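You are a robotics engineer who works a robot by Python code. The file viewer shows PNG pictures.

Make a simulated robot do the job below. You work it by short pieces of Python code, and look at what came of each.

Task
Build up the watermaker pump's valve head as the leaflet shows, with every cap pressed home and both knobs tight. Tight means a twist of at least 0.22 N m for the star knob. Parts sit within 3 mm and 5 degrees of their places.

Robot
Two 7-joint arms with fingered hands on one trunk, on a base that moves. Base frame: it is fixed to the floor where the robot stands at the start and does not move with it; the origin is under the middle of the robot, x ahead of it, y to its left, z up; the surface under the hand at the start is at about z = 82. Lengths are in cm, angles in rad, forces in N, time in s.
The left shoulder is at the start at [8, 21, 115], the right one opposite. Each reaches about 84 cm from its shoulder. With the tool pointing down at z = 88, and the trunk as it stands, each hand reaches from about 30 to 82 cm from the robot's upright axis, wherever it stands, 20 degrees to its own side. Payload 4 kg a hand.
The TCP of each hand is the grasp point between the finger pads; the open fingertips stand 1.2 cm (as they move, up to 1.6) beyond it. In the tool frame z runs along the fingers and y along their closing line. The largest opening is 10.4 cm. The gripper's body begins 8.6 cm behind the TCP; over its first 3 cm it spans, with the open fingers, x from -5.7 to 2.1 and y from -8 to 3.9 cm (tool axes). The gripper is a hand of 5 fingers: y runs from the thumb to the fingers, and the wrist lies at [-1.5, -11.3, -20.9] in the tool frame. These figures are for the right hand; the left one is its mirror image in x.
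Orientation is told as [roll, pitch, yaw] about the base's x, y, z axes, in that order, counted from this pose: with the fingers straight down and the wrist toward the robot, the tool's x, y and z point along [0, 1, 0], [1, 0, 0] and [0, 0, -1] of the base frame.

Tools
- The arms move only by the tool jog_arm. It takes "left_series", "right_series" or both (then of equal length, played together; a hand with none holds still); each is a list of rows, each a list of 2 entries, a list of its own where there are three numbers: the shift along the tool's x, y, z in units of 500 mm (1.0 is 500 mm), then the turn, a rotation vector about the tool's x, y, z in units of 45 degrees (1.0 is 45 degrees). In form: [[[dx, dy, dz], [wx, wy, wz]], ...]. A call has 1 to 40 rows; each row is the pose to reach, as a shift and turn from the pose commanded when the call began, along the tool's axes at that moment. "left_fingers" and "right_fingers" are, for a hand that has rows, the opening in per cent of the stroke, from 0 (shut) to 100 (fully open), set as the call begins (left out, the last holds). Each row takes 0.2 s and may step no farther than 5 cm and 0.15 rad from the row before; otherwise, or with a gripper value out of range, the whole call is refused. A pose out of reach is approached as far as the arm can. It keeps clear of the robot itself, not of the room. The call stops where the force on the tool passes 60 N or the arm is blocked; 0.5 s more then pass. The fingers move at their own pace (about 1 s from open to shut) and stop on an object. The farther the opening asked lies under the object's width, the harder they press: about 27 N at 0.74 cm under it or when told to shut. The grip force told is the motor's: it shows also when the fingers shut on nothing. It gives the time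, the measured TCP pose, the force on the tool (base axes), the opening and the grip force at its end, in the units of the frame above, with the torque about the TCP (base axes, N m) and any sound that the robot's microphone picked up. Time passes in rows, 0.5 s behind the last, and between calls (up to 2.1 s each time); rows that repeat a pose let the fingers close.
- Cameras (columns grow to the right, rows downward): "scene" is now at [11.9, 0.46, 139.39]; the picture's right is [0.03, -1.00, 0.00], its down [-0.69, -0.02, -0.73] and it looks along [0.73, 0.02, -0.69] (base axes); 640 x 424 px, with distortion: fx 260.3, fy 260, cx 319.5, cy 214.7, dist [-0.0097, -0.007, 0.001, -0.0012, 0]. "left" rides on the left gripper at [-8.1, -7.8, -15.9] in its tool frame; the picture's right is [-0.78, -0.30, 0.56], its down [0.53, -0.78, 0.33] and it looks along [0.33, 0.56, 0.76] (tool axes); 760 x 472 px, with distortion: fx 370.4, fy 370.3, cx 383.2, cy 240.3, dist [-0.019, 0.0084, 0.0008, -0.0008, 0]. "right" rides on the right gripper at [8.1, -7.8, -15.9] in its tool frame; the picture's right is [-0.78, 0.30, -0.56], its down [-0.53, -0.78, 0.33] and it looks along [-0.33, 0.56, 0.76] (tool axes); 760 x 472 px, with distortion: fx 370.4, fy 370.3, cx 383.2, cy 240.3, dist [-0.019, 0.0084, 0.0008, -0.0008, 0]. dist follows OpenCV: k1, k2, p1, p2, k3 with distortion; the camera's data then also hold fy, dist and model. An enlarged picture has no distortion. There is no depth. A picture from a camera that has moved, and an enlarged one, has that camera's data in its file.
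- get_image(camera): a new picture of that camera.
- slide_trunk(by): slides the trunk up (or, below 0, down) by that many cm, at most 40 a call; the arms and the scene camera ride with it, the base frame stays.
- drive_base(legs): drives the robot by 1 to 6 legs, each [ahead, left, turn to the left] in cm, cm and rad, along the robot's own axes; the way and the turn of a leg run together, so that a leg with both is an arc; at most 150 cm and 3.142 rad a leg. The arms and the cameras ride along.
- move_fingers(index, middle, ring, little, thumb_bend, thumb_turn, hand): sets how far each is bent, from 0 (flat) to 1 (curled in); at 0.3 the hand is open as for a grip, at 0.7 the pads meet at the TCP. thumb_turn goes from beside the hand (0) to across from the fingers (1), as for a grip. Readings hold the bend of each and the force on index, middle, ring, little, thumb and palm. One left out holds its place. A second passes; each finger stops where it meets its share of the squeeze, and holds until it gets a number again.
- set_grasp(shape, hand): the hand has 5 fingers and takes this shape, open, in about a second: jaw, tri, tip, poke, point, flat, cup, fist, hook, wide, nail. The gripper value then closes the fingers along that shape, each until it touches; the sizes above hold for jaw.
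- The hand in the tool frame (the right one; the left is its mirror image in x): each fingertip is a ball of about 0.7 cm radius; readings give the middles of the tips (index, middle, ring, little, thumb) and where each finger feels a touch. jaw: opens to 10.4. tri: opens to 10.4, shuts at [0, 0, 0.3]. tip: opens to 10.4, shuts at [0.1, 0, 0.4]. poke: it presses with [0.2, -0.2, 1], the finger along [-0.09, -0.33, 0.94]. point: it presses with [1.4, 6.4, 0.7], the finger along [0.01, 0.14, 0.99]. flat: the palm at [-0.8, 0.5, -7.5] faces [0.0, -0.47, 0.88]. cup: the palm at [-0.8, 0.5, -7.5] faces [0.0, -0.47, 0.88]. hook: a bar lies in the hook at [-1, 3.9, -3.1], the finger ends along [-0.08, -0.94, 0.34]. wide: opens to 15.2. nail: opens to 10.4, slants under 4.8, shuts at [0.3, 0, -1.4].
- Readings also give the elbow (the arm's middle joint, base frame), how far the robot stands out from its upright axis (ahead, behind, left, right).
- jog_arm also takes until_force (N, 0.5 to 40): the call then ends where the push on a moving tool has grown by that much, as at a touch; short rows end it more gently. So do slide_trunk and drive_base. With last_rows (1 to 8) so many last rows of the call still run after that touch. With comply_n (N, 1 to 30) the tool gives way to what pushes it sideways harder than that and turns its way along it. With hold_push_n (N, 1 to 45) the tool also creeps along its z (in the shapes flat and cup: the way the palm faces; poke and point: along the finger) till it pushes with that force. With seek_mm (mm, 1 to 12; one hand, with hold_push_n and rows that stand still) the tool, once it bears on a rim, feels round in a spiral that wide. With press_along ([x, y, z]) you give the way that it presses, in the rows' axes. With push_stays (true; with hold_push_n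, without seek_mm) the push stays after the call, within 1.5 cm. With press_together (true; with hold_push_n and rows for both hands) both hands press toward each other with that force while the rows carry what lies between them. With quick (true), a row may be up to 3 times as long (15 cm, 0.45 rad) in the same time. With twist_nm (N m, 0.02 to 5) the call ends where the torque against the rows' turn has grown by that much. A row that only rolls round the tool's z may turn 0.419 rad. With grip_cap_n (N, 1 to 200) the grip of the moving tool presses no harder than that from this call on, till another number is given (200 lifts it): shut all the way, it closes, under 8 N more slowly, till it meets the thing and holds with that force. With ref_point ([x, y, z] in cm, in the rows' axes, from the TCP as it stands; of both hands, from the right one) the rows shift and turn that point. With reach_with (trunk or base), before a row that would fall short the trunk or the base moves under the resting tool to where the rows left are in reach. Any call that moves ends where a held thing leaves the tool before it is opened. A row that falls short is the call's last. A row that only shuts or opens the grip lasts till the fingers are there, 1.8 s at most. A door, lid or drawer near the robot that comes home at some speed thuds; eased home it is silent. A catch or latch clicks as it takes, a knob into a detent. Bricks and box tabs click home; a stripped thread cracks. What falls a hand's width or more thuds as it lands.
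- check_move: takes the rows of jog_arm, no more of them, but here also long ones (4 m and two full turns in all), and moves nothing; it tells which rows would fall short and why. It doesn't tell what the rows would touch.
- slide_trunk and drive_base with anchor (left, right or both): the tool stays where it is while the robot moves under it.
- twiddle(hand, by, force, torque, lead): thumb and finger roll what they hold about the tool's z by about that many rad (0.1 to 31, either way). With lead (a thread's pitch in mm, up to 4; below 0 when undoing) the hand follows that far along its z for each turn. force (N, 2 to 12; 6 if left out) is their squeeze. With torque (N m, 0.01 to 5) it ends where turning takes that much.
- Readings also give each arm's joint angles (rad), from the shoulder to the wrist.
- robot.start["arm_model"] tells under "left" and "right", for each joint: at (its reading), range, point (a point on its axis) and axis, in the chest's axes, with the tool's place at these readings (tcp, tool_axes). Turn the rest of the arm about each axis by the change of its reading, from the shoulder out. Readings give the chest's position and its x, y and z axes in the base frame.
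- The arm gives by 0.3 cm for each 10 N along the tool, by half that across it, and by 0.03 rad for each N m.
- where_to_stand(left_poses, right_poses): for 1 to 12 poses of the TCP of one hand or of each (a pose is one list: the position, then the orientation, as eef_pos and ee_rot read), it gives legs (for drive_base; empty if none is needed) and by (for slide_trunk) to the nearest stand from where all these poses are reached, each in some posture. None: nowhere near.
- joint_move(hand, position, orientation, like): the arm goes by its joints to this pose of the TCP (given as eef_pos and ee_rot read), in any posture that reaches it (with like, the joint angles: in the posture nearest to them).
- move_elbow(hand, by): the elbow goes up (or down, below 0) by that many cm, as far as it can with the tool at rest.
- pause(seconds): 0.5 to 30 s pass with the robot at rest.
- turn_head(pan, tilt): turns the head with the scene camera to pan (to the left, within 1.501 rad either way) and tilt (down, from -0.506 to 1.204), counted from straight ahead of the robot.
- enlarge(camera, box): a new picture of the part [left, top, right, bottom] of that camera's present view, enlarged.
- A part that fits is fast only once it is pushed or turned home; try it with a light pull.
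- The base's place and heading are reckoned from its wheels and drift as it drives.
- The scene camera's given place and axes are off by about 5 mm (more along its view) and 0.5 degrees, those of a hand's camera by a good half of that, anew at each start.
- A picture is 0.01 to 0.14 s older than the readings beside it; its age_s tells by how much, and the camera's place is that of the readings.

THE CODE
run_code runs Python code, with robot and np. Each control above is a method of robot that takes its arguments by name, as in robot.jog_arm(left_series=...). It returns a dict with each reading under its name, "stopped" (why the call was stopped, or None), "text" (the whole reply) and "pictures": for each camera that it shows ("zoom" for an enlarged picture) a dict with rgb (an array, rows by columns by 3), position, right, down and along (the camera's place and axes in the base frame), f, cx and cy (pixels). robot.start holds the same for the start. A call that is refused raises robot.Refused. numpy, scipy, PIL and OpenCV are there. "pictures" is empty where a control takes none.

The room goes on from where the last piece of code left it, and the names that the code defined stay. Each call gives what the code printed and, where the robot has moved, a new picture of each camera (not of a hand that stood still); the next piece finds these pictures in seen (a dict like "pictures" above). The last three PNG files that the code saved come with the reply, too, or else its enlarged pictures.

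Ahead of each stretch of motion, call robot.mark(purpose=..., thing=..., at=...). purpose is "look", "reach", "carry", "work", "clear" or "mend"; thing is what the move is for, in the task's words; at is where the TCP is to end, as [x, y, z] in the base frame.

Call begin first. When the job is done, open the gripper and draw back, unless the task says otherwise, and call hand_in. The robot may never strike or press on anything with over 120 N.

Request:
begin()

```text
The code runs in /workdir/runs/start0.
t: 0.0
left_eef_pos: [47.71, 25.59, 113.8]
left_ee_rot: [-0.002, 0.001, 0.0]
left_wrist_force: [-0.3, -0.4, -0.5]
left_wrist_torque: [0.03, -0.01, 0.0]
left_width: 10.4
left_grasp_force: 0.0
left_shape: jaw
left_bend: [0.3, 0.3, 0.3, 0.3, 0.3, 0.97]
left_finger forces: [0.0, 0.1, 0.1, 0.0, 0.0, 0.0]
left_fingertips: [[-0.62, 5.73, 0.31], [1.09, 5.89, 0.37], [2.84, 6.03, -0.02], [4.31, 5.61, -1.77], [-0.03, -5.93, 0.22]]
left_joint angles: [0.819, 1.503, -0.653, 1.772, 1.129, -2.014, 0.604]
left_elbow: [27.61, 43.84, 111.48]
right_eef_pos: [47.09, -14.76, 112.93]
right_ee_rot: [-0.002, 0.003, 0.0]
right_wrist_force: [-0.4, 0.1, 0.1]
right_wrist_torque: [-0.04, -0.05, -0.02]
right_width: 10.39
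right_grasp_force: 0.1
right_shape: jaw
right_bend: [0.3, 0.3, 0.3, 0.3, 0.3, 0.97]
right_finger forces: [0.0, 0.1, 0.0, 0.1, 0.1, 0.0]
right_fingertips: [[0.54, 5.81, 0.25], [-1.05, 5.89, 0.41], [-2.93, 5.86, 0.03], [-4.31, 5.76, -1.92], [-0.04, -5.9, 0.16]]
right_joint angles: [-0.808, 1.487, 0.677, 1.824, -1.127, -2.014, -0.66]
right_elbow: [27.65, 1.5, 110.71]
trunk travel left (down, up): [-52.5, 31.5]
robot x, y, heading: [0.11, -0.1, -0.001]
stands out: [55.3, 27.0, 51.4, 30.0]
chest position: [0.34, 0.21, 114.92]
chest axes: [[1.0, 0.0, -0.0026], [0.0, 1.0, -0.0012], [0.0026, 0.0012, 1.0]]
head pan, tilt: [0.035, 0.752]
at 0 s; pictures: scene, right, left
```

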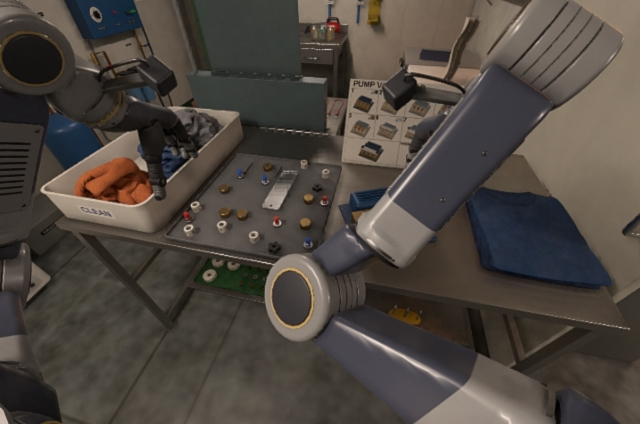

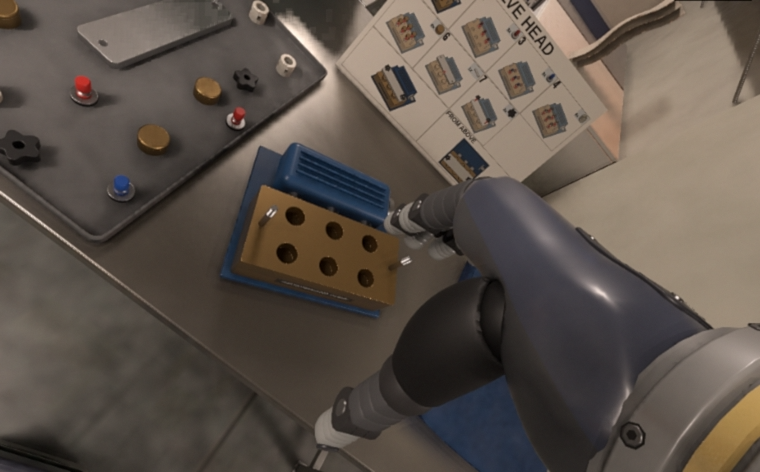

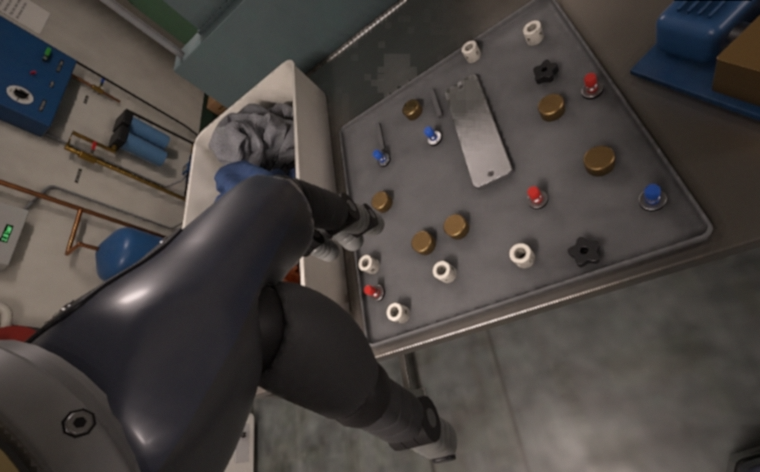

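```python
import cv2, json
from PIL import Image
print(robot.start.keys())
for k,v in robot.start['pictures'].items():
    print(k,{a:(b if a!='rgb' else b.shape) for a,b in v.items()})
def save(p,name):
    Image.fromarray(np.asarray(p['rgb']).astype(np.uint8)).save(name)
r=robot.enlarge(camera='right',box=[335,0,625,200]); save(r['pictures']['zoom'],'a.png')
print({a:(b if a!='rgb' else b.shape) for a,b in r['pictures']['zoom'].items()})
r=robot.enlarge(camera='scene',box=[335,70,455,175]); save(r['pictures']['zoom'],'b.png')
r=robot.enlarge(camera='scene',box=[160,140,350,270]); save(r['pictures']['zoom'],'c.png')
print(robot.start['arm_model'])
```

```text
dict_keys(['stopped', 'text', 't', 'left_eef_pos', 'left_ee_rot', 'left_wrist_force', 'left_wrist_torque', 'left_width', 'left_grasp_force', 'left_shape', 'left_bend', 'left_finger forces', 'left_fingertips', 'left_joint angles', 'left_elbow', 'right_eef_pos', 'right_ee_rot', 'right_wrist_force', 'right_wrist_torque', 'right_width', 'right_grasp_force', 'right_shape', 'right_bend', 'right_finger forces', 'right_fingertips', 'right_joint angles', 'right_elbow', 'trunk travel left (down, up)', 'robot x, y, heading', 'stands out', 'chest position', 'chest axes', 'head pan, tilt', 'pictures', 'arm_model'])
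scene {'position': array([ 11.9 ,   0.46, 139.39]), 'right': array([ 0.0344, -0.9994,  0.0011]), 'down': array([-0.6852, -0.0244, -0.7279]), 'along': array([ 0.7275,  0.0243, -0.6856]), 'f': 260.3, 'cx': 319.5, 'cy': 214.7, 'fy': 260.0, 'dist': array([-0.0097, -0.007 ,  0.001 , -0.0012,  0.    ]), 'model': 'radial', 'age_s': 0.024, 'rgb': (424, 640, 3)}
right {'position': array([ 39.28,  -6.54, 128.67]), 'right': array([ 0.2967, -0.7755,  0.5573]), 'down': array([-0.7767, -0.5355, -0.3316]), 'along': array([ 0.5557, -0.3345, -0.7612]), 'f': 370.4, 'cx': 383.2, 'cy': 240.3, 'fy': 370.3, 'dist': array([-0.019 ,  0.0084,  0.0008, -0.0008,  0.    ]), 'model': 'radial', 'age_s': 0.038, 'rgb': (472, 760, 3)}
left {'position': array([ 39.84,  17.51, 129.86]), 'right': array([-0.2963, -0.7768, -0.5556]), 'down': array([-0.7776,  0.5341, -0.332 ]), 'along': array([ 0.5547,  0.3336, -0.7622]), 'f': 370.4, 'cx': 383.2, 'cy': 240.3, 'fy': 370.3, 'dist': array([-0.019 ,  0.0084,  0.0008, -0.0008,  0.    ]), 'model': 'radial', 'age_s': 0.027, 'rgb': (472, 760, 3)}
{'position': array([ 39.28,  -6.54, 128.67]), 'right': array([ 0.2967, -0.7755,  0.5573]), 'down': array([-0.7767, -0.5355, -0.3316]), 'along': array([ 0.5557, -0.3345, -0.7612]), 'f': 861.3, 'cx': 151.3, 'cy': 566.4, 'age_s': 0.038, 'rgb': (473, 760, 3)}
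{'left': {'at': [0.81891, 1.50343, -0.6531, 1.77133, 1.12853, -2.01411, 0.60476], 'range': [[-1.8675, 1.8675], [-1.15192, 2.16421], [-2.56563, 2.56563], [0.03491, 2.56563], [-2.86234, 2.86234], [-2.00713, 2.00713], [-3.00197, 3.00197]], 'point': [[7.68, 20.86, 7.05], [7.7, 20.86, 0.05], [13.83, 27.42, -0.53], [27.19, 43.48, -3.47], [28.86, 37.27, 3.93], [35.65, 26.77, 20.04], [39.88, 26.78, 14.47]], 'axis': [[-0.0026, -0.0012, 1.0], [0.7304, -0.683, 0.0011], [-0.6816, -0.7288, 0.0646], [0.5537, -0.5716, -0.6055], [-0.333, 0.5145, -0.7902], [-0.4527, -0.8223, -0.3447], [-0.6044, -0.0012, 0.7967]], 'slides': [False, False, False, False, False, False, False], 'tcp': [47.06, 25.3, -0.84], 'tool_axes': [[-0.0003, 1.0, 0.0014], [1.0, 0.0003, 0.0032], [0.0032, 0.0014, -1.0]]}, 'right': {'at': [-0.80826, 1.4865, 0.67789, 1.82335, -1.12748, -2.01411, -0.65939], 'range': [[-1.8675, 1.8675], [-1.15192, 2.16421], [-2.56563, 2.56563], [0.03491, 2.56563], [-2.86234, 2.86234], [-2.00713, 2.00713], [-3.00197, 3.00197]], 'point': [[7.68, -21.14, 7.01], [7.7, -21.14, 0.01], [13.89, -14.65, -0.73], [27.36, 1.26, -3.99], [28.74, -5.27, 3.19], [35.04, -16.58, 18.96], [39.28, -16.57, 13.38]], 'axis': [[0.0026, 0.0012, -1.0], [0.7231, -0.6907, 0.0011], [0.6885, 0.7206, -0.0815], [0.5284, -0.5754, -0.6242], [0.3089, -0.5545, 0.7727], [-0.4878, -0.7898, -0.3718], [0.6051, 0.0011, -0.7962]], 'slides': [False, False, False, False, False, False, False], 'tcp': [46.48, -15.05, -1.92], 'tool_axes': [[0.0, 1.0, 0.0014], [1.0, 0.0, 0.0041], [0.0041, 0.0014, -1.0]]}}
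at 0 s; pictures: a.png, b.png, c.png
```

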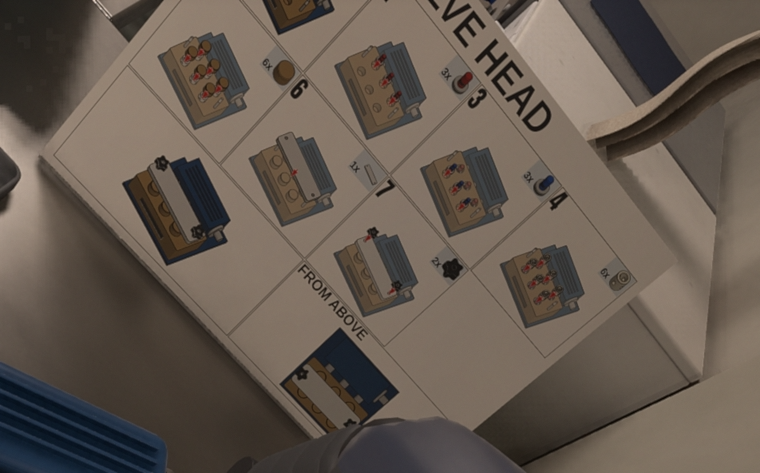

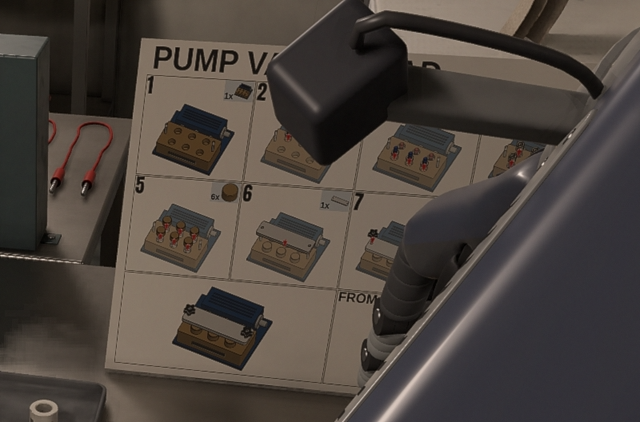

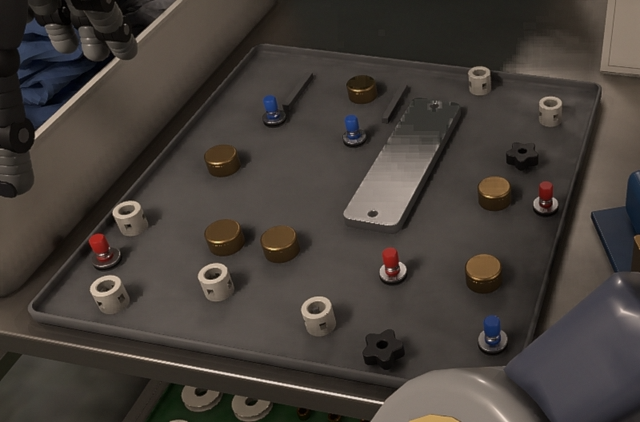

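```python
def zoom(cam,box):
    return robot.enlarge(camera=cam,box=[int(b) for b in box])['pictures']['zoom']
def rot(im,ang):
    h,w=im.shape[:2]
    M=cv2.getRotationMatrix2D((w/2,h/2),ang,1.0)
    D=int(np.hypot(w,h)); M[0,2]+=(D-w)/2; M[1,2]+=(D-h)/2
    return cv2.warpAffine(im,M,(D,D),flags=cv2.INTER_CUBIC)
def br(im,g=1.5):
    return np.clip(im.astype(float)*g,0,255).astype(np.uint8)
z=zoom('right',[435,0,560,85]); Image.fromarray(br(rot(z['rgb'],47))).save('a.png')
z=zoom('right',[470,55,595,145]); Image.fromarray(br(rot(z['rgb'],47))).save('b.png')
z=zoom('right',[410,45,535,135]); Image.fromarray(br(rot(z['rgb'],47))).save('c.png')
```

```text
at 0 s; pictures: a.png, b.png, c.png
```

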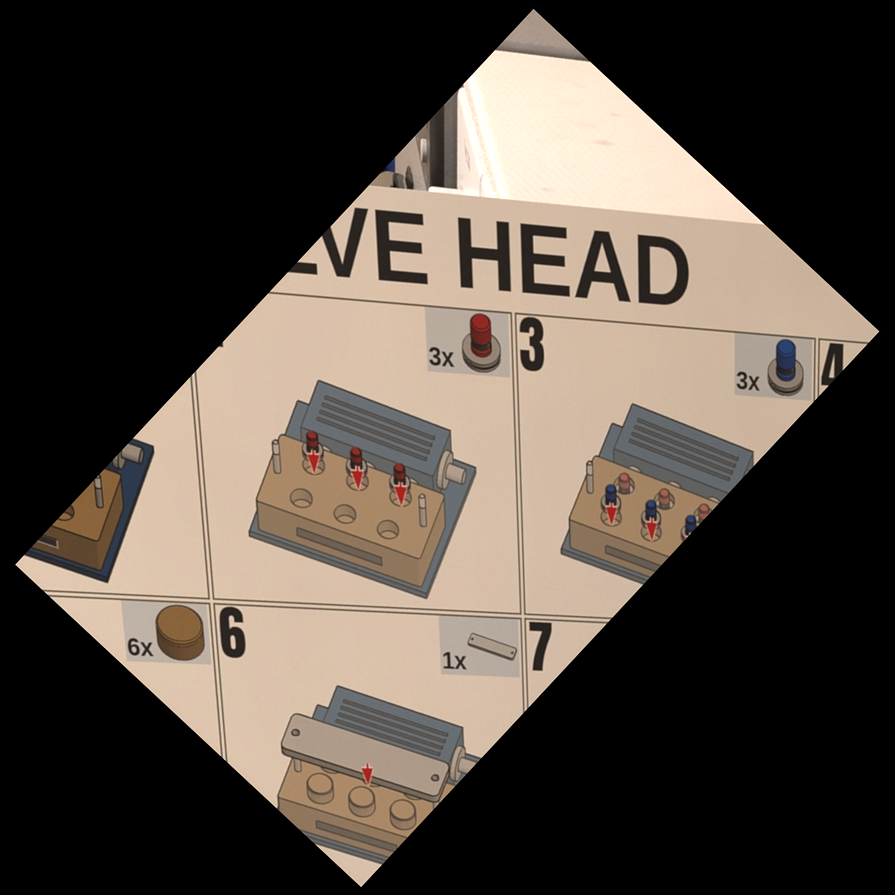

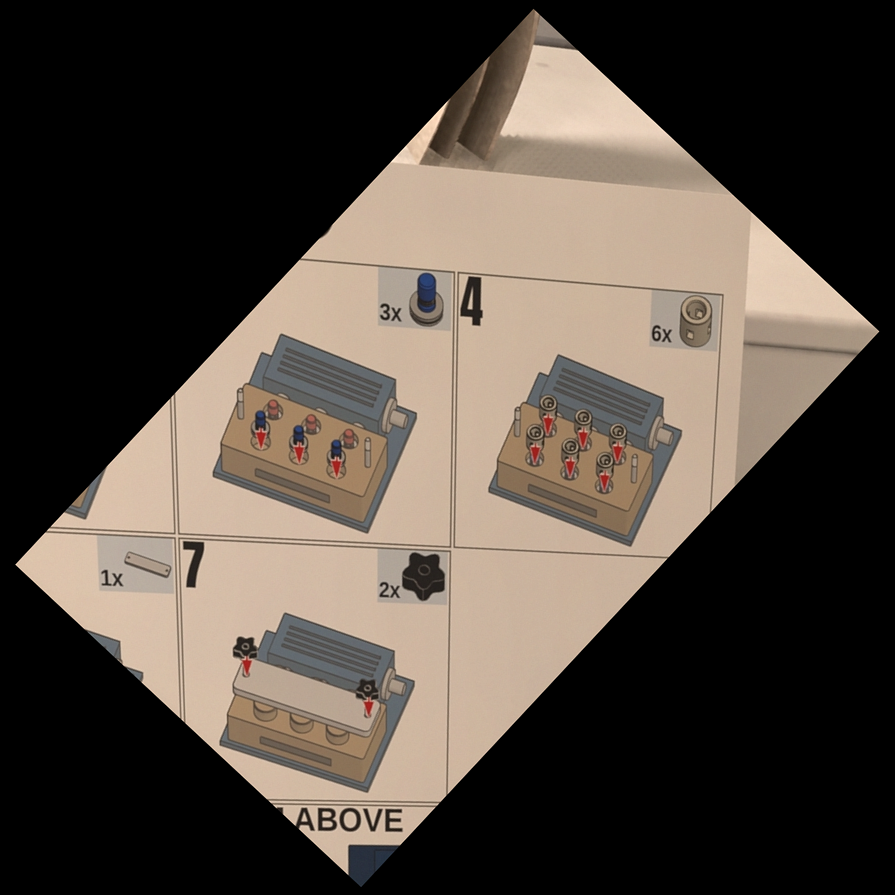

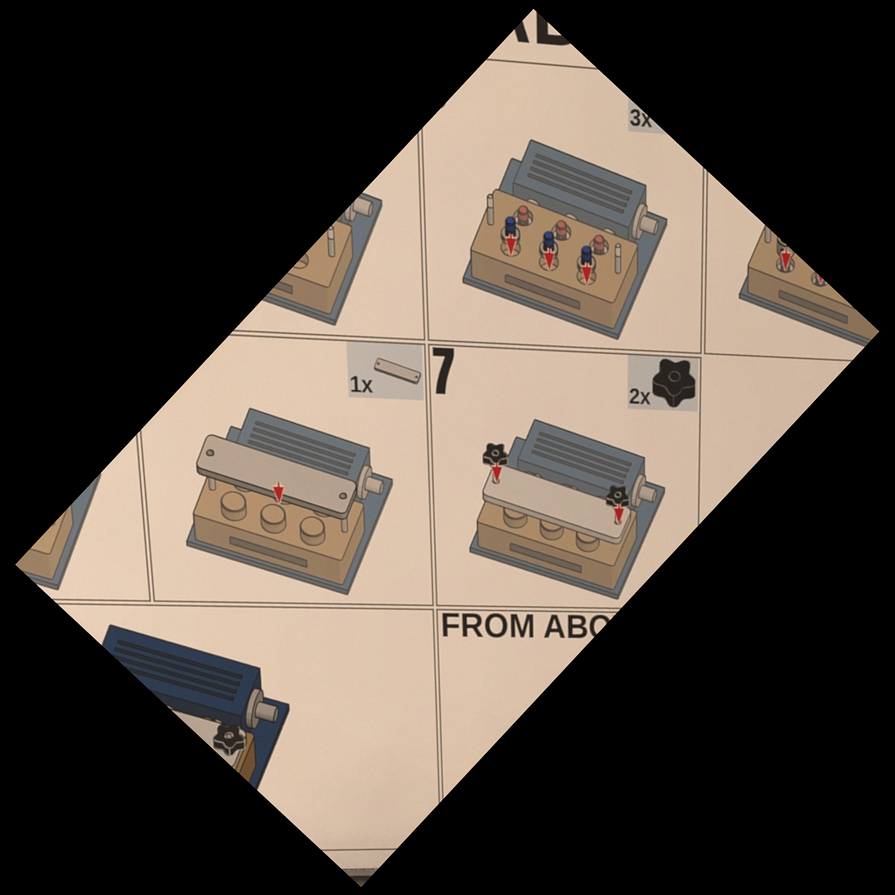

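```python
z=zoom('right',[360,0,480,120]); Image.fromarray(br(rot(z['rgb'],47))).save('a.png')
z=zoom('right',[425,115,515,190]); Image.fromarray(br(rot(z['rgb'],47))).save('b.png')
z=zoom('right',[210,130,430,330]); Image.fromarray(br(z['rgb'])).save('c.png')
```

```text
at 0 s; pictures: a.png, b.png, c.png
```

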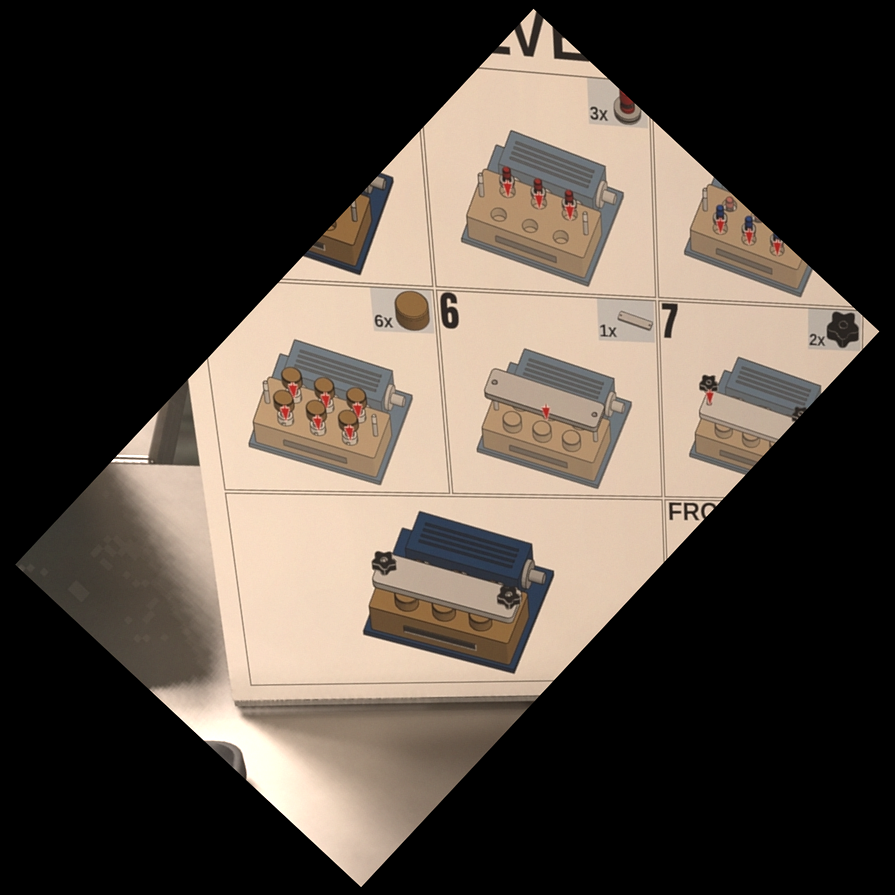

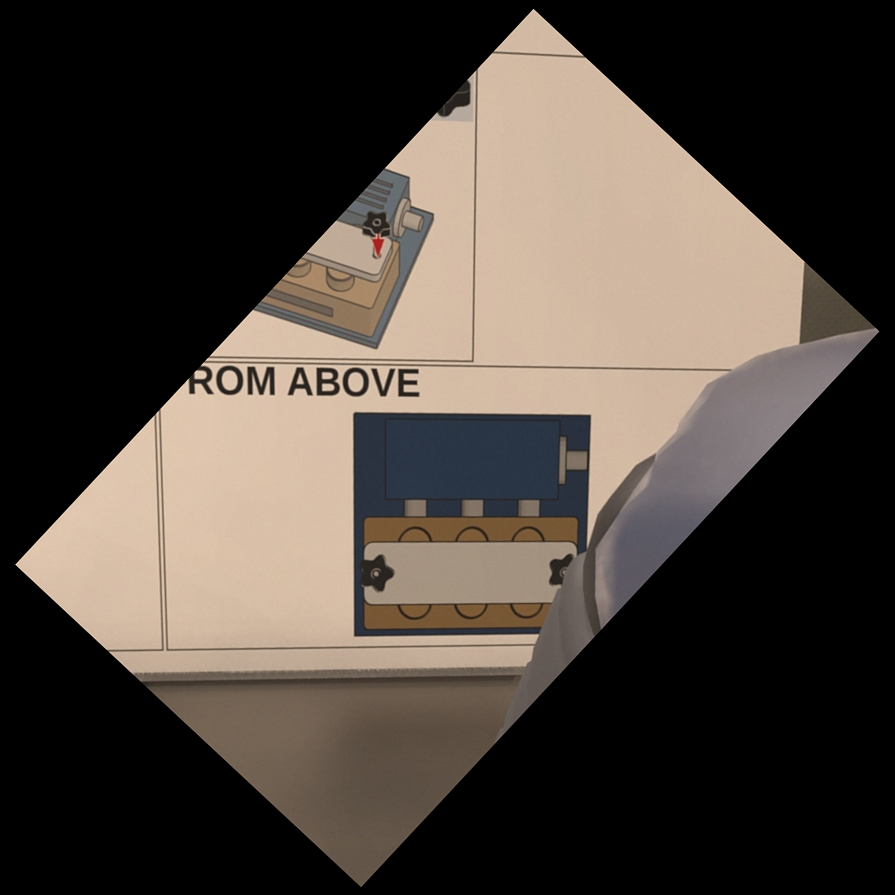

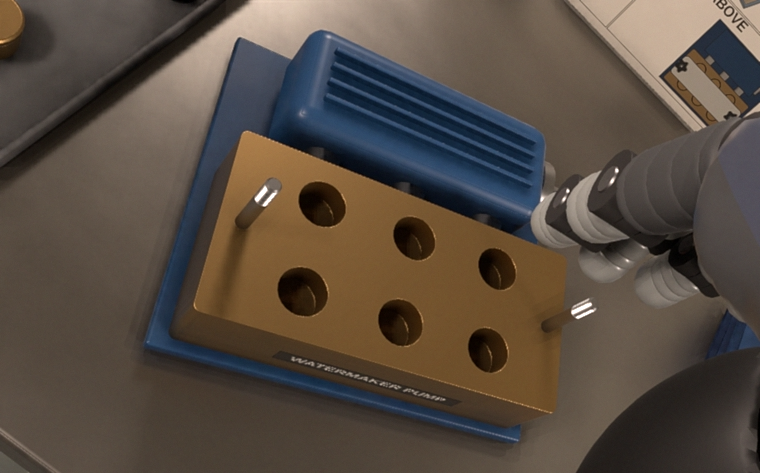

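```python
z=zoom('left',[340,150,560,340]); Image.fromarray(br(z['rgb'])).save('a.png')
z=zoom('left',[480,0,720,290]); Image.fromarray(br(z['rgb'])).save('b.png')
z=zoom('left',[340,30,530,200]); Image.fromarray(br(z['rgb'])).save('c.png')
```

```text
at 0 s; pictures: a.png, b.png, c.png
```

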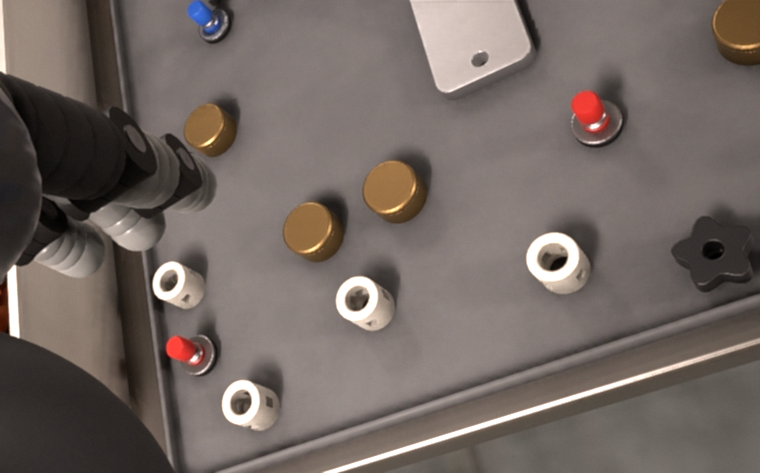

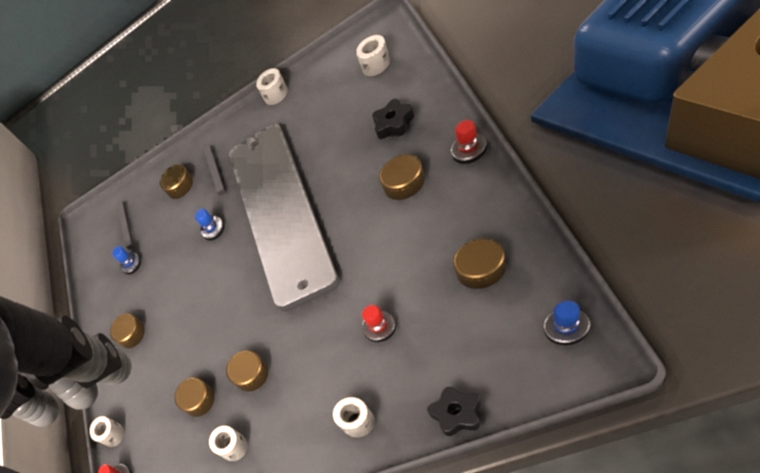

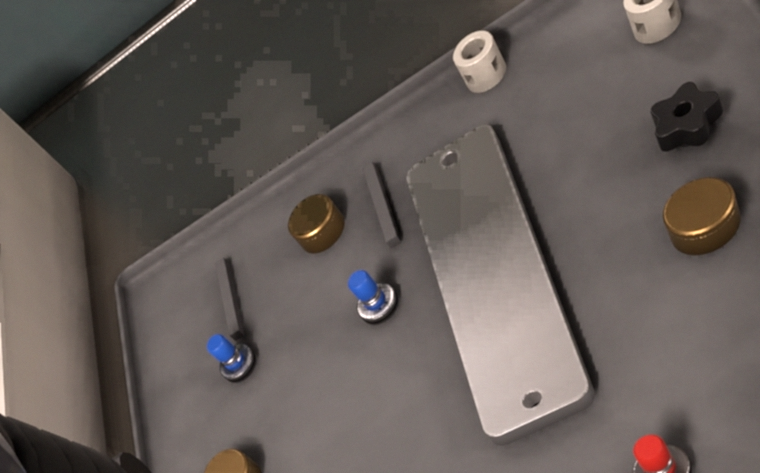

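```python
from scipy.spatial.transform import Rotation as Rot
from scipy.optimize import least_squares
np.set_printoptions(precision=2,suppress=True,linewidth=150)
def Kof(p):
    return np.array([[p['f'],0,p['cx']],[0,p.get('fy',p['f']),p['cy']],[0,0,1.]])
def Rof(p):
    R=np.array([p['right'],p['down'],p['along']],float)
    U,_,Vt=np.linalg.svd(R); return U@Vt
def ray(p,u,v):
    if 'dist' in p and p['dist'] is not None:
        n=cv2.undistortPoints(np.array([[[u,v]]],float),Kof(p),np.array(p['dist'],float))[0,0]
    else:
        n=np.array([(u-p['cx'])/p['f'],(v-p['cy'])/p['f']])
    d=Rof(p).T@np.array([n[0],n[1],1.]); return np.array(p['position'],float),d/np.linalg.norm(d)
def proj(p,X):
    X=np.atleast_2d(np.array(X,float))
    c=(X-np.array(p['position']))@Rof(p).T
    x=c[:,0]/c[:,2]; y=c[:,1]/c[:,2]
    if 'dist' in p and p['dist'] is not None:
        k1,k2,p1,p2,k3=p['dist']; r2=x*x+y*y; f=1+k1*r2+k2*r2*r2+k3*r2**3
        x,y=x*f+2*p1*x*y+p2*(r2+2*x*x), y*f+p1*(r2+2*y*y)+2*p2*x*y
    return np.stack([p['f']*x+p['cx'],p.get('fy',p['f'])*y+p['cy']],1)
def onz(p,u,v,z):
    o,d=ray(p,u,v); return o+d*(z-o[2])/d[2]
def tri(rays):
    A=np.zeros((3,3));b=np.zeros(3)
    for o,d in rays:
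        M=np.eye(3)-np.outer(d,d);A+=M;b+=M@o
    X=np.linalg.solve(A,b)
    return X,[float(np.linalg.norm(np.cross(X-o,d))) for o,d in rays]
S0=robot.start['pictures']
def zoom_at(cam,X,half=20,pic=None):
    pic=pic or cur[cam]
    u,v=proj(pic,X)[0]
    h,w=pic['rgb'].shape[:2]
    hw=half*w/h
    l=int(np.clip(u-hw,0,w-2*hw)); t=int(np.clip(v-half,0,h-2*half))
    return zoom(cam,[l,t,l+2*hw,t+2*half])
cur=dict(S0)
# red valve centre top etc
for name,pts in {'redmid':dict(scene=(276,217),left=(534,191),right=(83,83)),'redright':dict(scene=(325,197),left=(591,78),right=(238,112)),'bluefront':dict(scene=(308,240),left=(653,191),right=(121,182)),'capfront':dict(scene=(305,221),left=(599,157),right=(153,137)),'knobfront':dict(scene=(274,247),left=(585,250),right=(19,146)),'cageback':dict(scene=(326,171),left=(533,27),right=(287,60))}.items():
    X,e=tri([ray(S0[c],*pts[c]) for c in pts]); print(name,X,np.array(e))
def topview(p,z,x0,x1,y0,y1,s=20):
    # image: up = +x, left=+y
    H=int((x1-x0)*s);W=int((y1-y0)*s)
    jj,ii=np.meshgrid(np.arange(W),np.arange(H))
    X=np.stack([x1-(ii+.5)/s,y1-(jj+.5)/s,np.full(ii.shape,z)],-1).reshape(-1,3)
    uv=proj(p,X).reshape(H,W,2).astype(np.float32)
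    return cv2.remap(np.ascontiguousarray(p['rgb']),uv[...,0],uv[...,1],cv2.INTER_CUBIC)
def grid(im,x0,x1,y0,y1,s,step=5):
    im=im.copy()
    for x in np.arange(np.ceil(x0/step)*step,x1,step):
        i=int((x1-x)*s); cv2.line(im,(0,i),(im.shape[1],i),(0,255,0),1); cv2.putText(im,'%g'%x,(2,i-2),0,.45,(255,255,0),1)
    for y in np.arange(np.ceil(y0/step)*step,y1,step):
        j=int((y1-y)*s); cv2.line(im,(j,0),(j,im.shape[0]),(0,255,0),1); cv2.putText(im,'%g'%y,(j+2,12),0,.45,(255,255,0),1)
    return im
B=(40,100,-35,50)
for c,n in zip(['scene','left','right'],'abc'):
    Image.fromarray(grid(br(topview(S0[c],82.3,*B,12)),*B,12,10)).save(n+'.png')
```

```text
redmid [64.59 14.57 87.27] [0.84 0.62 0.66]
redright [73.66  1.2  87.51] [0.99 0.71 0.52]
bluefront [57.14  5.2  86.74] [0.52 0.54 0.25]
capfront [64.2   6.47 86.38] [0.81 0.65 0.56]
knobfront [55.58 13.98 85.44] [0.43 0.46 0.33]
cageback [88.15  1.04 87.13] [1.16 0.72 0.66]
at 0 s; pictures: a.png, b.png, c.png
```

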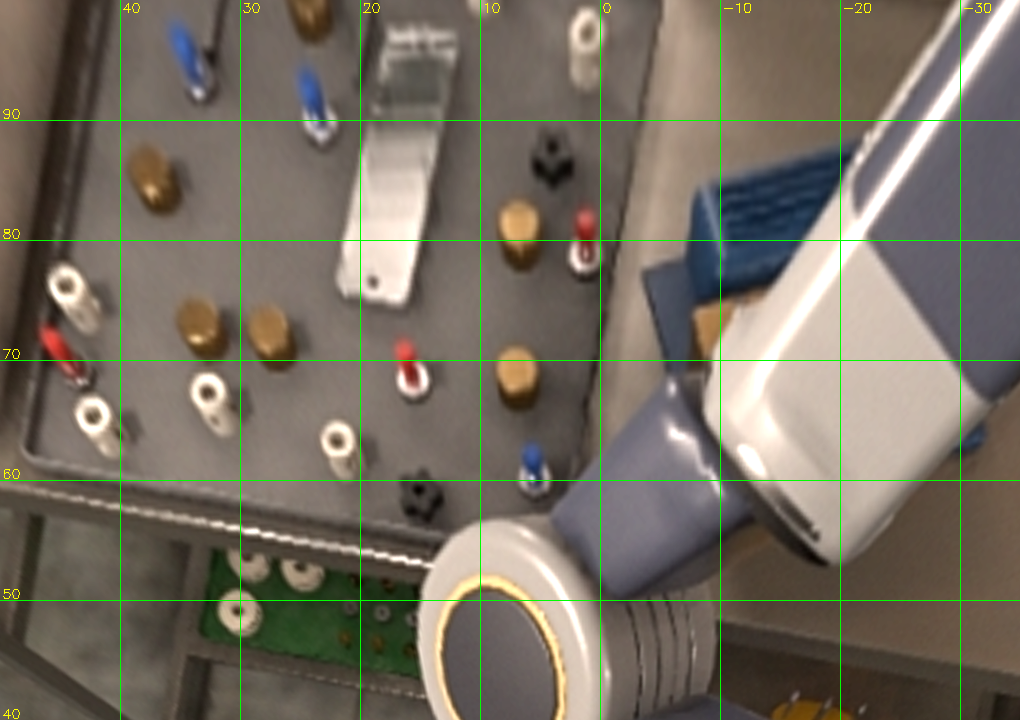

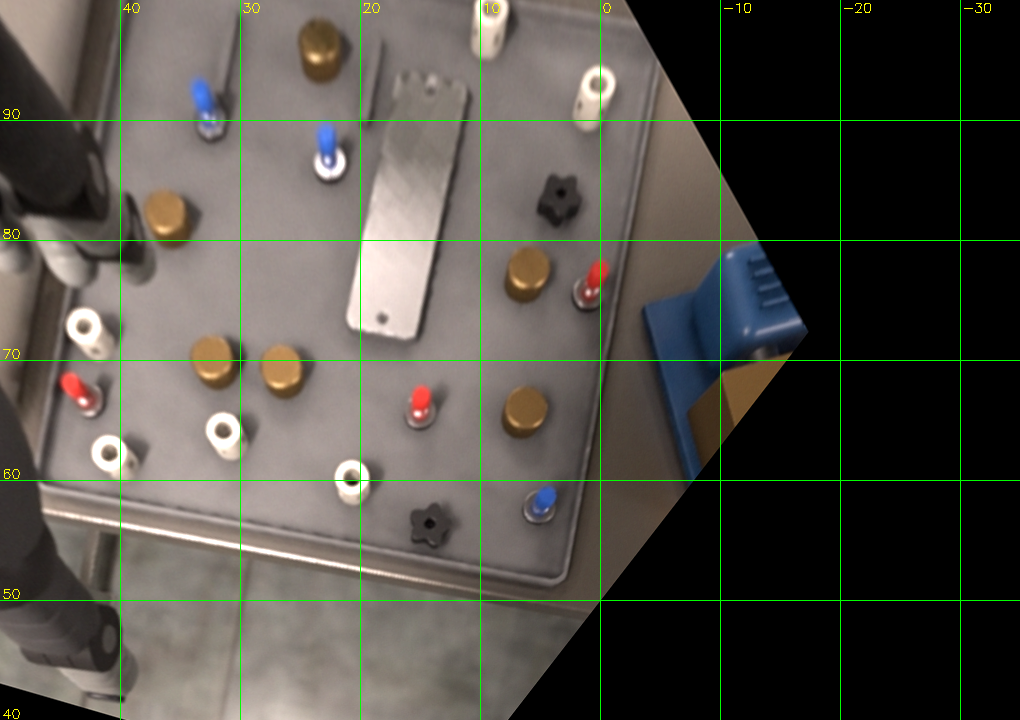

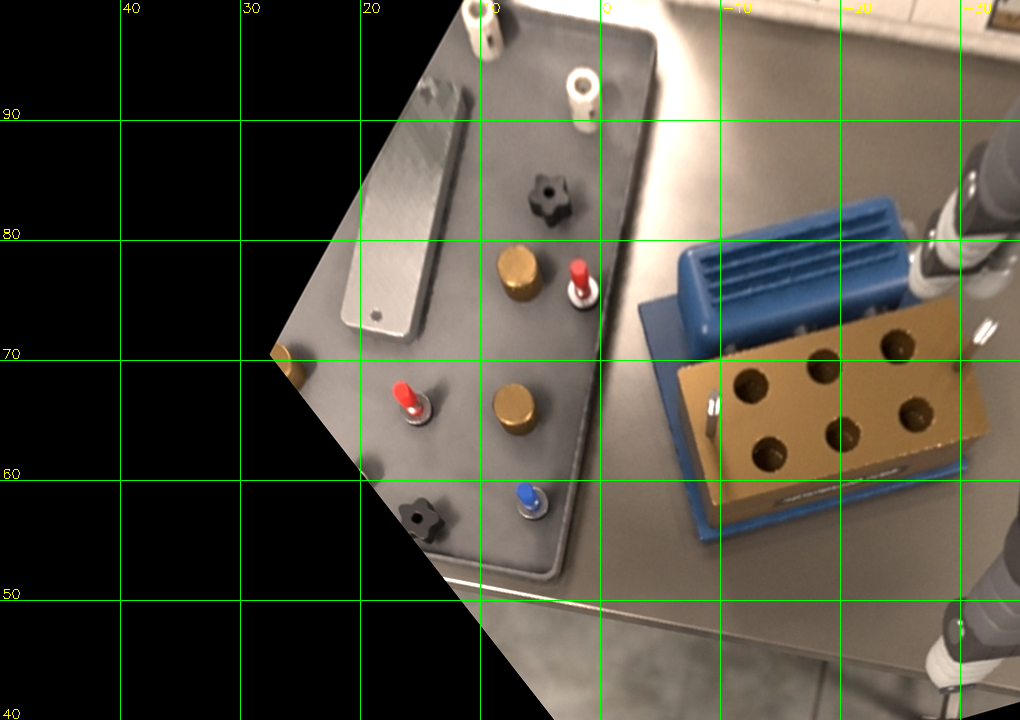

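```python
import time
# rough part list (base xy on tray)
P={'r1':(65.8,15.2),'r2':(75.4,1.2),'r3':(66.6,42.4),'b1':(57.8,5.3),'b2':(86.2,22.5),'b3':(89.6,32.3),
'g1':(59.3,20.7),'g2':(62.9,30.8),'g3':(61.2,40),'g4':(71.2,41.8),'g5':(90.2,1.2),'g6':(96.2,9.4),
'c1':(65.2,6.7),'c2':(76.5,6.4),'c3':(68.6,26.4),'c4':(69.3,32),'c5':(80.8,35.7),'c6':(94.8,23.2),
'k1':(56.3,14.4),'k2':(83,3.8)}
t0=time.time()
Z0={}
for cam in ['left','right','scene']:
    for n,(x,y) in P.items():
        u,v=proj(S0[cam],[x,y,84])[0]
        h,w=S0[cam]['rgb'].shape[:2]
        if 10<u<w-10 and 5<v<h-10:
            Z0[cam,n]=zoom_at(cam,[x,y,84],half=h/12,pic=S0[cam])
print(time.time()-t0,len(Z0))
def crop(p,X,r=130):
    u,v=proj(p,X)[0]; im=cv2.copyMakeBorder(np.ascontiguousarray(p['rgb']),r,r,r,r,0)
    u=int(np.clip(u,0,p['rgb'].shape[1]));v=int(np.clip(v,0,p['rgb'].shape[0]))
    return im[v:v+2*r,u:u+2*r].copy()
def sheet(ims,n=5):
    h,w=ims[0].shape[:2]
    while len(ims)%n: ims=ims+[np.zeros_like(ims[0])]
    return np.vstack([np.hstack(ims[i:i+n]) for i in range(0,len(ims),n)])
for cam,f in zip(['left','right','scene'],'abc'):
    ims=[]
    for n in P:
        if (cam,n) in Z0:
            im=br(crop(Z0[cam,n],[*P[n],84],120 if cam!='scene' else 80),1.4)
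            if cam=='scene': im=cv2.resize(im,(240,240),interpolation=cv2.INTER_CUBIC)
            cv2.putText(im,n,(3,15),0,.6,(0,255,0),1); ims.append(im)
    Image.fromarray(sheet(ims)).save(f+'.png')
```

```text
43.73800253868103 49
at 0 s; pictures: a.png, b.png, c.png
```

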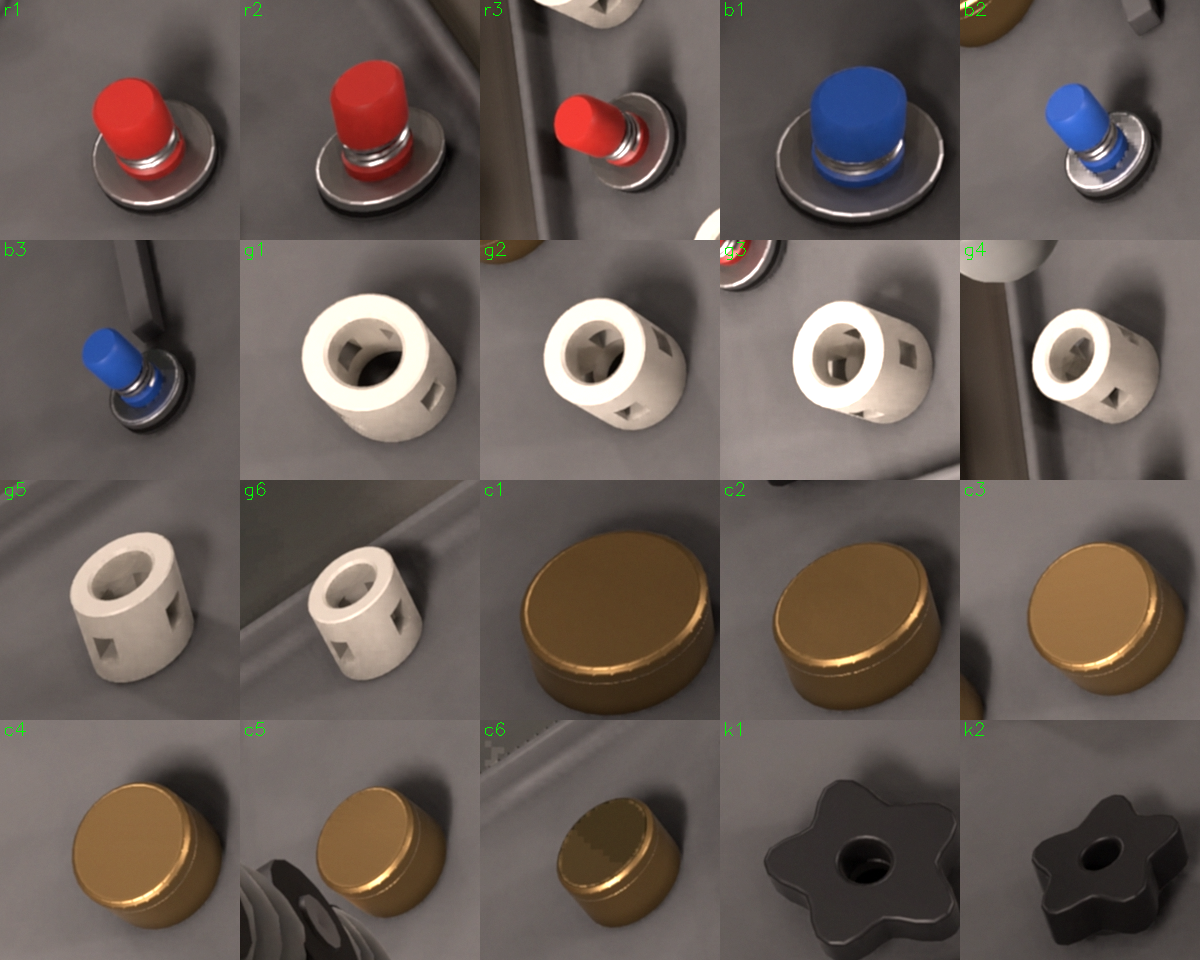

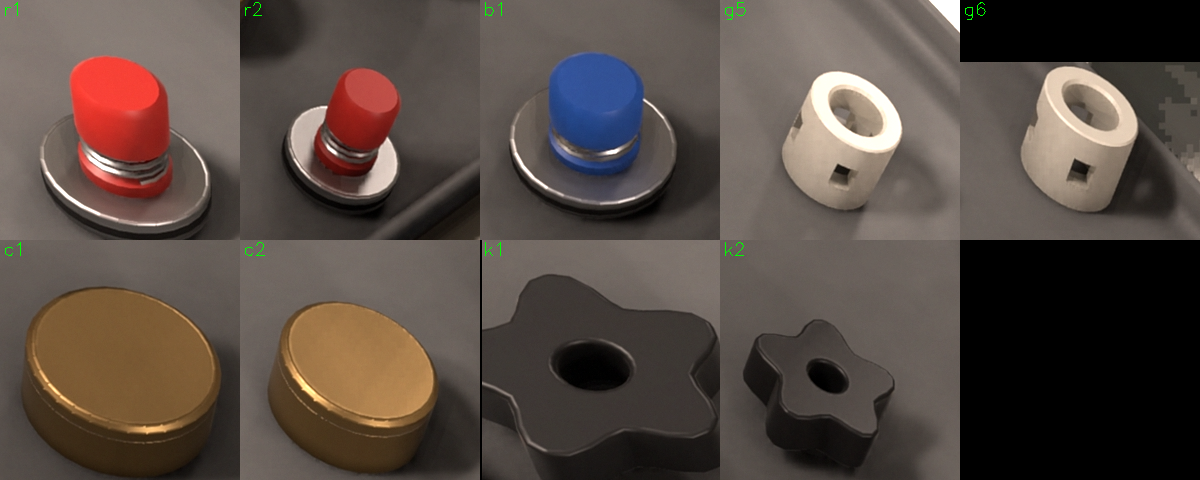

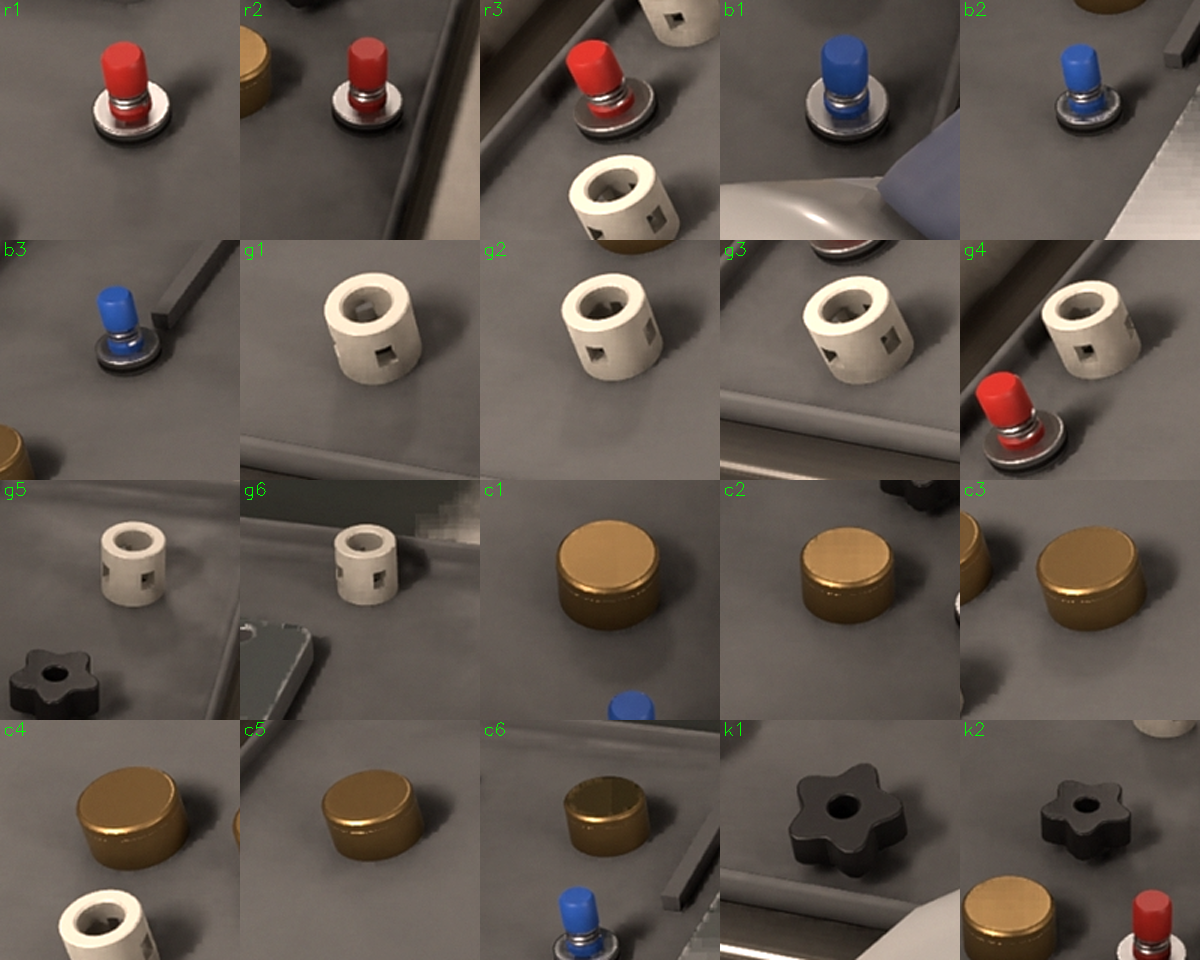

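```python
lib=r'''
from scipy.ndimage import map_coordinates, gaussian_filter
def prims_pts(prims,C,Rm,cam,n=48):
    # prims: ('c',z,r,part) or ('s',z0,z1,r); C base point, Rm columns = part axes
    loc=Rm.T@(np.array(cam,float)-C); az=np.arctan2(loc[1],loc[0]); dh=np.hypot(loc[0],loc[1])
    Ps=[];Ts=[];ids=[]
    for k,pr in enumerate(prims):
        if pr[0]=='c':
            _,z,r,part=pr[:4]
            if part=='all': a=az+np.linspace(0,2*np.pi,n,endpoint=False)
            elif part=='near': a=az+np.linspace(-1.35,1.35,n//2)
            elif part=='far': a=az+np.pi+np.linspace(-1.45,1.45,n//2)
            else: a=az+np.linspace(part[0],part[1],max(6,int(n*abs(part[1]-part[0])/6.28)))
            p=np.stack([r*np.cos(a),r*np.sin(a),np.full_like(a,z)],1); t=np.stack([-np.sin(a),np.cos(a),0*a],1)
        elif pr[0]=='s':
            _,z0,z1,r=pr[:4]; m=n//6
            da=np.arccos(min(.99,r/max(dh,1e-3))); zz=np.linspace(z0,z1,m)
            p=np.vstack([np.stack([np.full(m,r*np.cos(az+s*da)),np.full(m,r*np.sin(az+s*da)),zz],1) for s in(-1,1)]); t=np.tile([0,0,1.],(2*m,1))
        elif pr[0]=='l':
            a_,b_=np.array(pr[1],float),np.array(pr[2],float); m=pr[3] if len(pr)>3 else n//3
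            p=a_+np.linspace(0,1,m)[:,None]*(b_-a_); t=np.tile((b_-a_)/np.linalg.norm(b_-a_),(m,1))
        Ps.append(p);Ts.append(t);ids+= [k]*len(p)
    return np.vstack(Ps)@Rm.T+C, np.vstack(Ts)@Rm.T, np.array(ids)
def prep(p):
    if '_g' not in p:
        g=np.sqrt(np.asarray(p['rgb'],np.float32)+4)*16
        p['_g']=cv2.GaussianBlur(g,(0,0),1.0)
    return p['_g']
def search(p,uv,nn,w):
    g=prep(p); s=np.arange(-w-1,w+1.01,.5); tt=np.stack([-nn[:,1],nn[:,0]],1)
    prof=0
    for o in(-1.5,0,1.5):
        q=uv[:,None,:]+s[None,:,None]*nn[:,None,:]+o*tt[:,None,:]
        prof=prof+cv2.remap(g,q[...,0].astype(np.float32),q[...,1].astype(np.float32),cv2.INTER_LINEAR,borderMode=cv2.BORDER_REPLICATE)/3
    d=np.linalg.norm(prof[:,4:]-prof[:,:-4],axis=2)/2; ss=s[2:-2]
    sc=np.minimum(d,25+.2*d)*np.exp(-.5*(ss/(w*.9))**2)
    i=np.argmax(sc,1); ar=np.arange(len(i))
    for _ in range(3):
        ip=np.minimum(i+1,len(ss)-1); im=np.maximum(i-1,0)
        i=np.where(d[ar,ip]>d[ar,i],ip,np.where(d[ar,im]>d[ar,i],im,i))
    st=d[ar,i]
    h,wd=g.shape[:2]
    ok=(st>2.5)&(uv[:,0]>2)&(uv[:,0]<wd-3)&(uv[:,1]>2)&(uv[:,1]<h-3)&(i>0)&(i<len(ss)-1)
    return ss[i],ok,st
def efit(pics,model,x0,ws=(14,9,6,4,3,3),prior=None,mask=None):
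    # model(x)->list of (prims,C,Rm)
    x=np.array(x0,float)
    def pts(x,p):
        L=[prims_pts(pr,np.array(C,float),Rm,p['position']) for pr,C,Rm in model(x)]
        return np.vstack([l[0] for l in L]),np.vstack([l[1] for l in L])
    for w in ws:
        obs=[]
        for p in pics:
            X,T=pts(x,p); uv=proj(p,X); t=proj(p,X+.01*T)-uv; t/=np.linalg.norm(t,axis=1)[:,None]+1e-12
            nn=np.stack([t[:,1],-t[:,0]],1); s,ok,st=search(p,uv,nn,w)
            if mask is not None: ok&=mask(p,uv,X)
            obs.append((uv+s[:,None]*nn,nn,ok))
        def res(y):
            r=[(((proj(p,pts(y,p)[0])-q)*nn).sum(1))[ok] for p,(q,nn,ok) in zip(pics,obs)]
            if prior is not None: r.append(prior(y))
            return np.concatenate(r)
        sol=least_squares(res,x,loss='cauchy',f_scale=max(.7,w/4),x_scale=.1); x=sol.x
    r=res(x)
    info=dict(n=sum(len(o[2]) for o in obs),inl=int((abs(r)<1.5).sum()),med=float(np.median(abs(r))),obs=obs,uv=[proj(p,pts(x,p)[0]) for p in pics])
    return x,info
def overlay(p,uv,r=None,size=300,g=1.4,q=None):
    c=(uv.min(0)+uv.max(0))/2; r=r or (uv.max(0)-uv.min(0)).max()*.62+6
    s=size/(2*r); M=np.array([[s,0,size/2-s*c[0]],[0,s,size/2-s*c[1]]])
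    im=cv2.warpAffine(br(np.asarray(p['rgb']),g),M,(size,size),flags=cv2.INTER_CUBIC)
    for u,v in uv@M[:,:2].T+M[:,2]: cv2.circle(im,(int(u*4),int(v*4)),4,(0,255,0),-1,cv2.LINE_AA,2)
    return im
I3=np.eye(3)
'''
open('lib1.py','w').write(lib); exec(lib)
# clicks of top centres in the 240 px crops
def uncrop(cam,n,u,v):
    p=Z0[cam,n]; r=120 if cam!='scene' else 80
    uu,vv=proj(p,[*P[n],84])[0]; s=r/120
    return int(uu)-r+u*s,int(vv)-r+v*s
CL={'left':dict(r1=(128,107),r2=(128,83),r3=(96,122),b1=(139,95),b2=(108,103),b3=(102,107),g1=(126,112),g2=(115,110),g3=(119,115),g4=(111,115),g5=(124,93),g6=(111,105),c1=(136,121),c2=(132,122),c3=(129,126),c4=(132,122),c5=(125,121),c6=(126,126),k1=(146,140),k2=(141,132)),
'right':dict(r1=(115,84),r2=(130,94),b1=(116,84),g5=(136,112),g6=(130,105),c1=(124,116),c2=(120,123),k1=(113,124),k2=(108,136)),
'scene':dict(r1=(123,54),r2=(128,49),r3=(110,52),b1=(125,50),b2=(118,53),b3=(115,55),g1=(127,57),g2=(123,57),g3=(125,60),g4=(120,60),g5=(133,60),g6=(125,61),c1=(128,76),c2=(128,72),c3=(127,77),c4=(129,77),c5=(130,76),c6=(124,76),k1=(123,86),k2=(126,85))}
for n in P:
    rs=[ray(Z0[c,n],*uncrop(c,n,*CL[c][n])) for c in ['left','right'] if n in CL[c]]
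    if len(rs)==2: print(n,*tri(rs))
```

```text
r1 [65.35 14.98 85.43] [0.16060170330258638, 0.16060170330257953]
r2 [74.9   1.13 85.58] [0.0046048491915129785, 0.004604849191492795]
b1 [57.47  5.27 85.79] [0.12112867661726212, 0.12112867661725411]
g5 [90.16  0.93 84.67] [0.03543208172525834, 0.03543208172527576]
g6 [96.51  9.39 84.38] [0.014215382738854325, 0.014215382738870528]
c1 [64.92  6.58 84.43] [0.14288983625796361, 0.14288983625794388]
c2 [76.15  6.3  84.24] [0.05742010877774828, 0.057420108777725014]
k1 [55.84 14.26 84.31] [0.21434039897757415, 0.21434039897755242]
k2 [82.14  3.72 84.16] [0.005590317621664671, 0.005590317621663159]
at 0 s; pictures: none, as the robot has not moved
```

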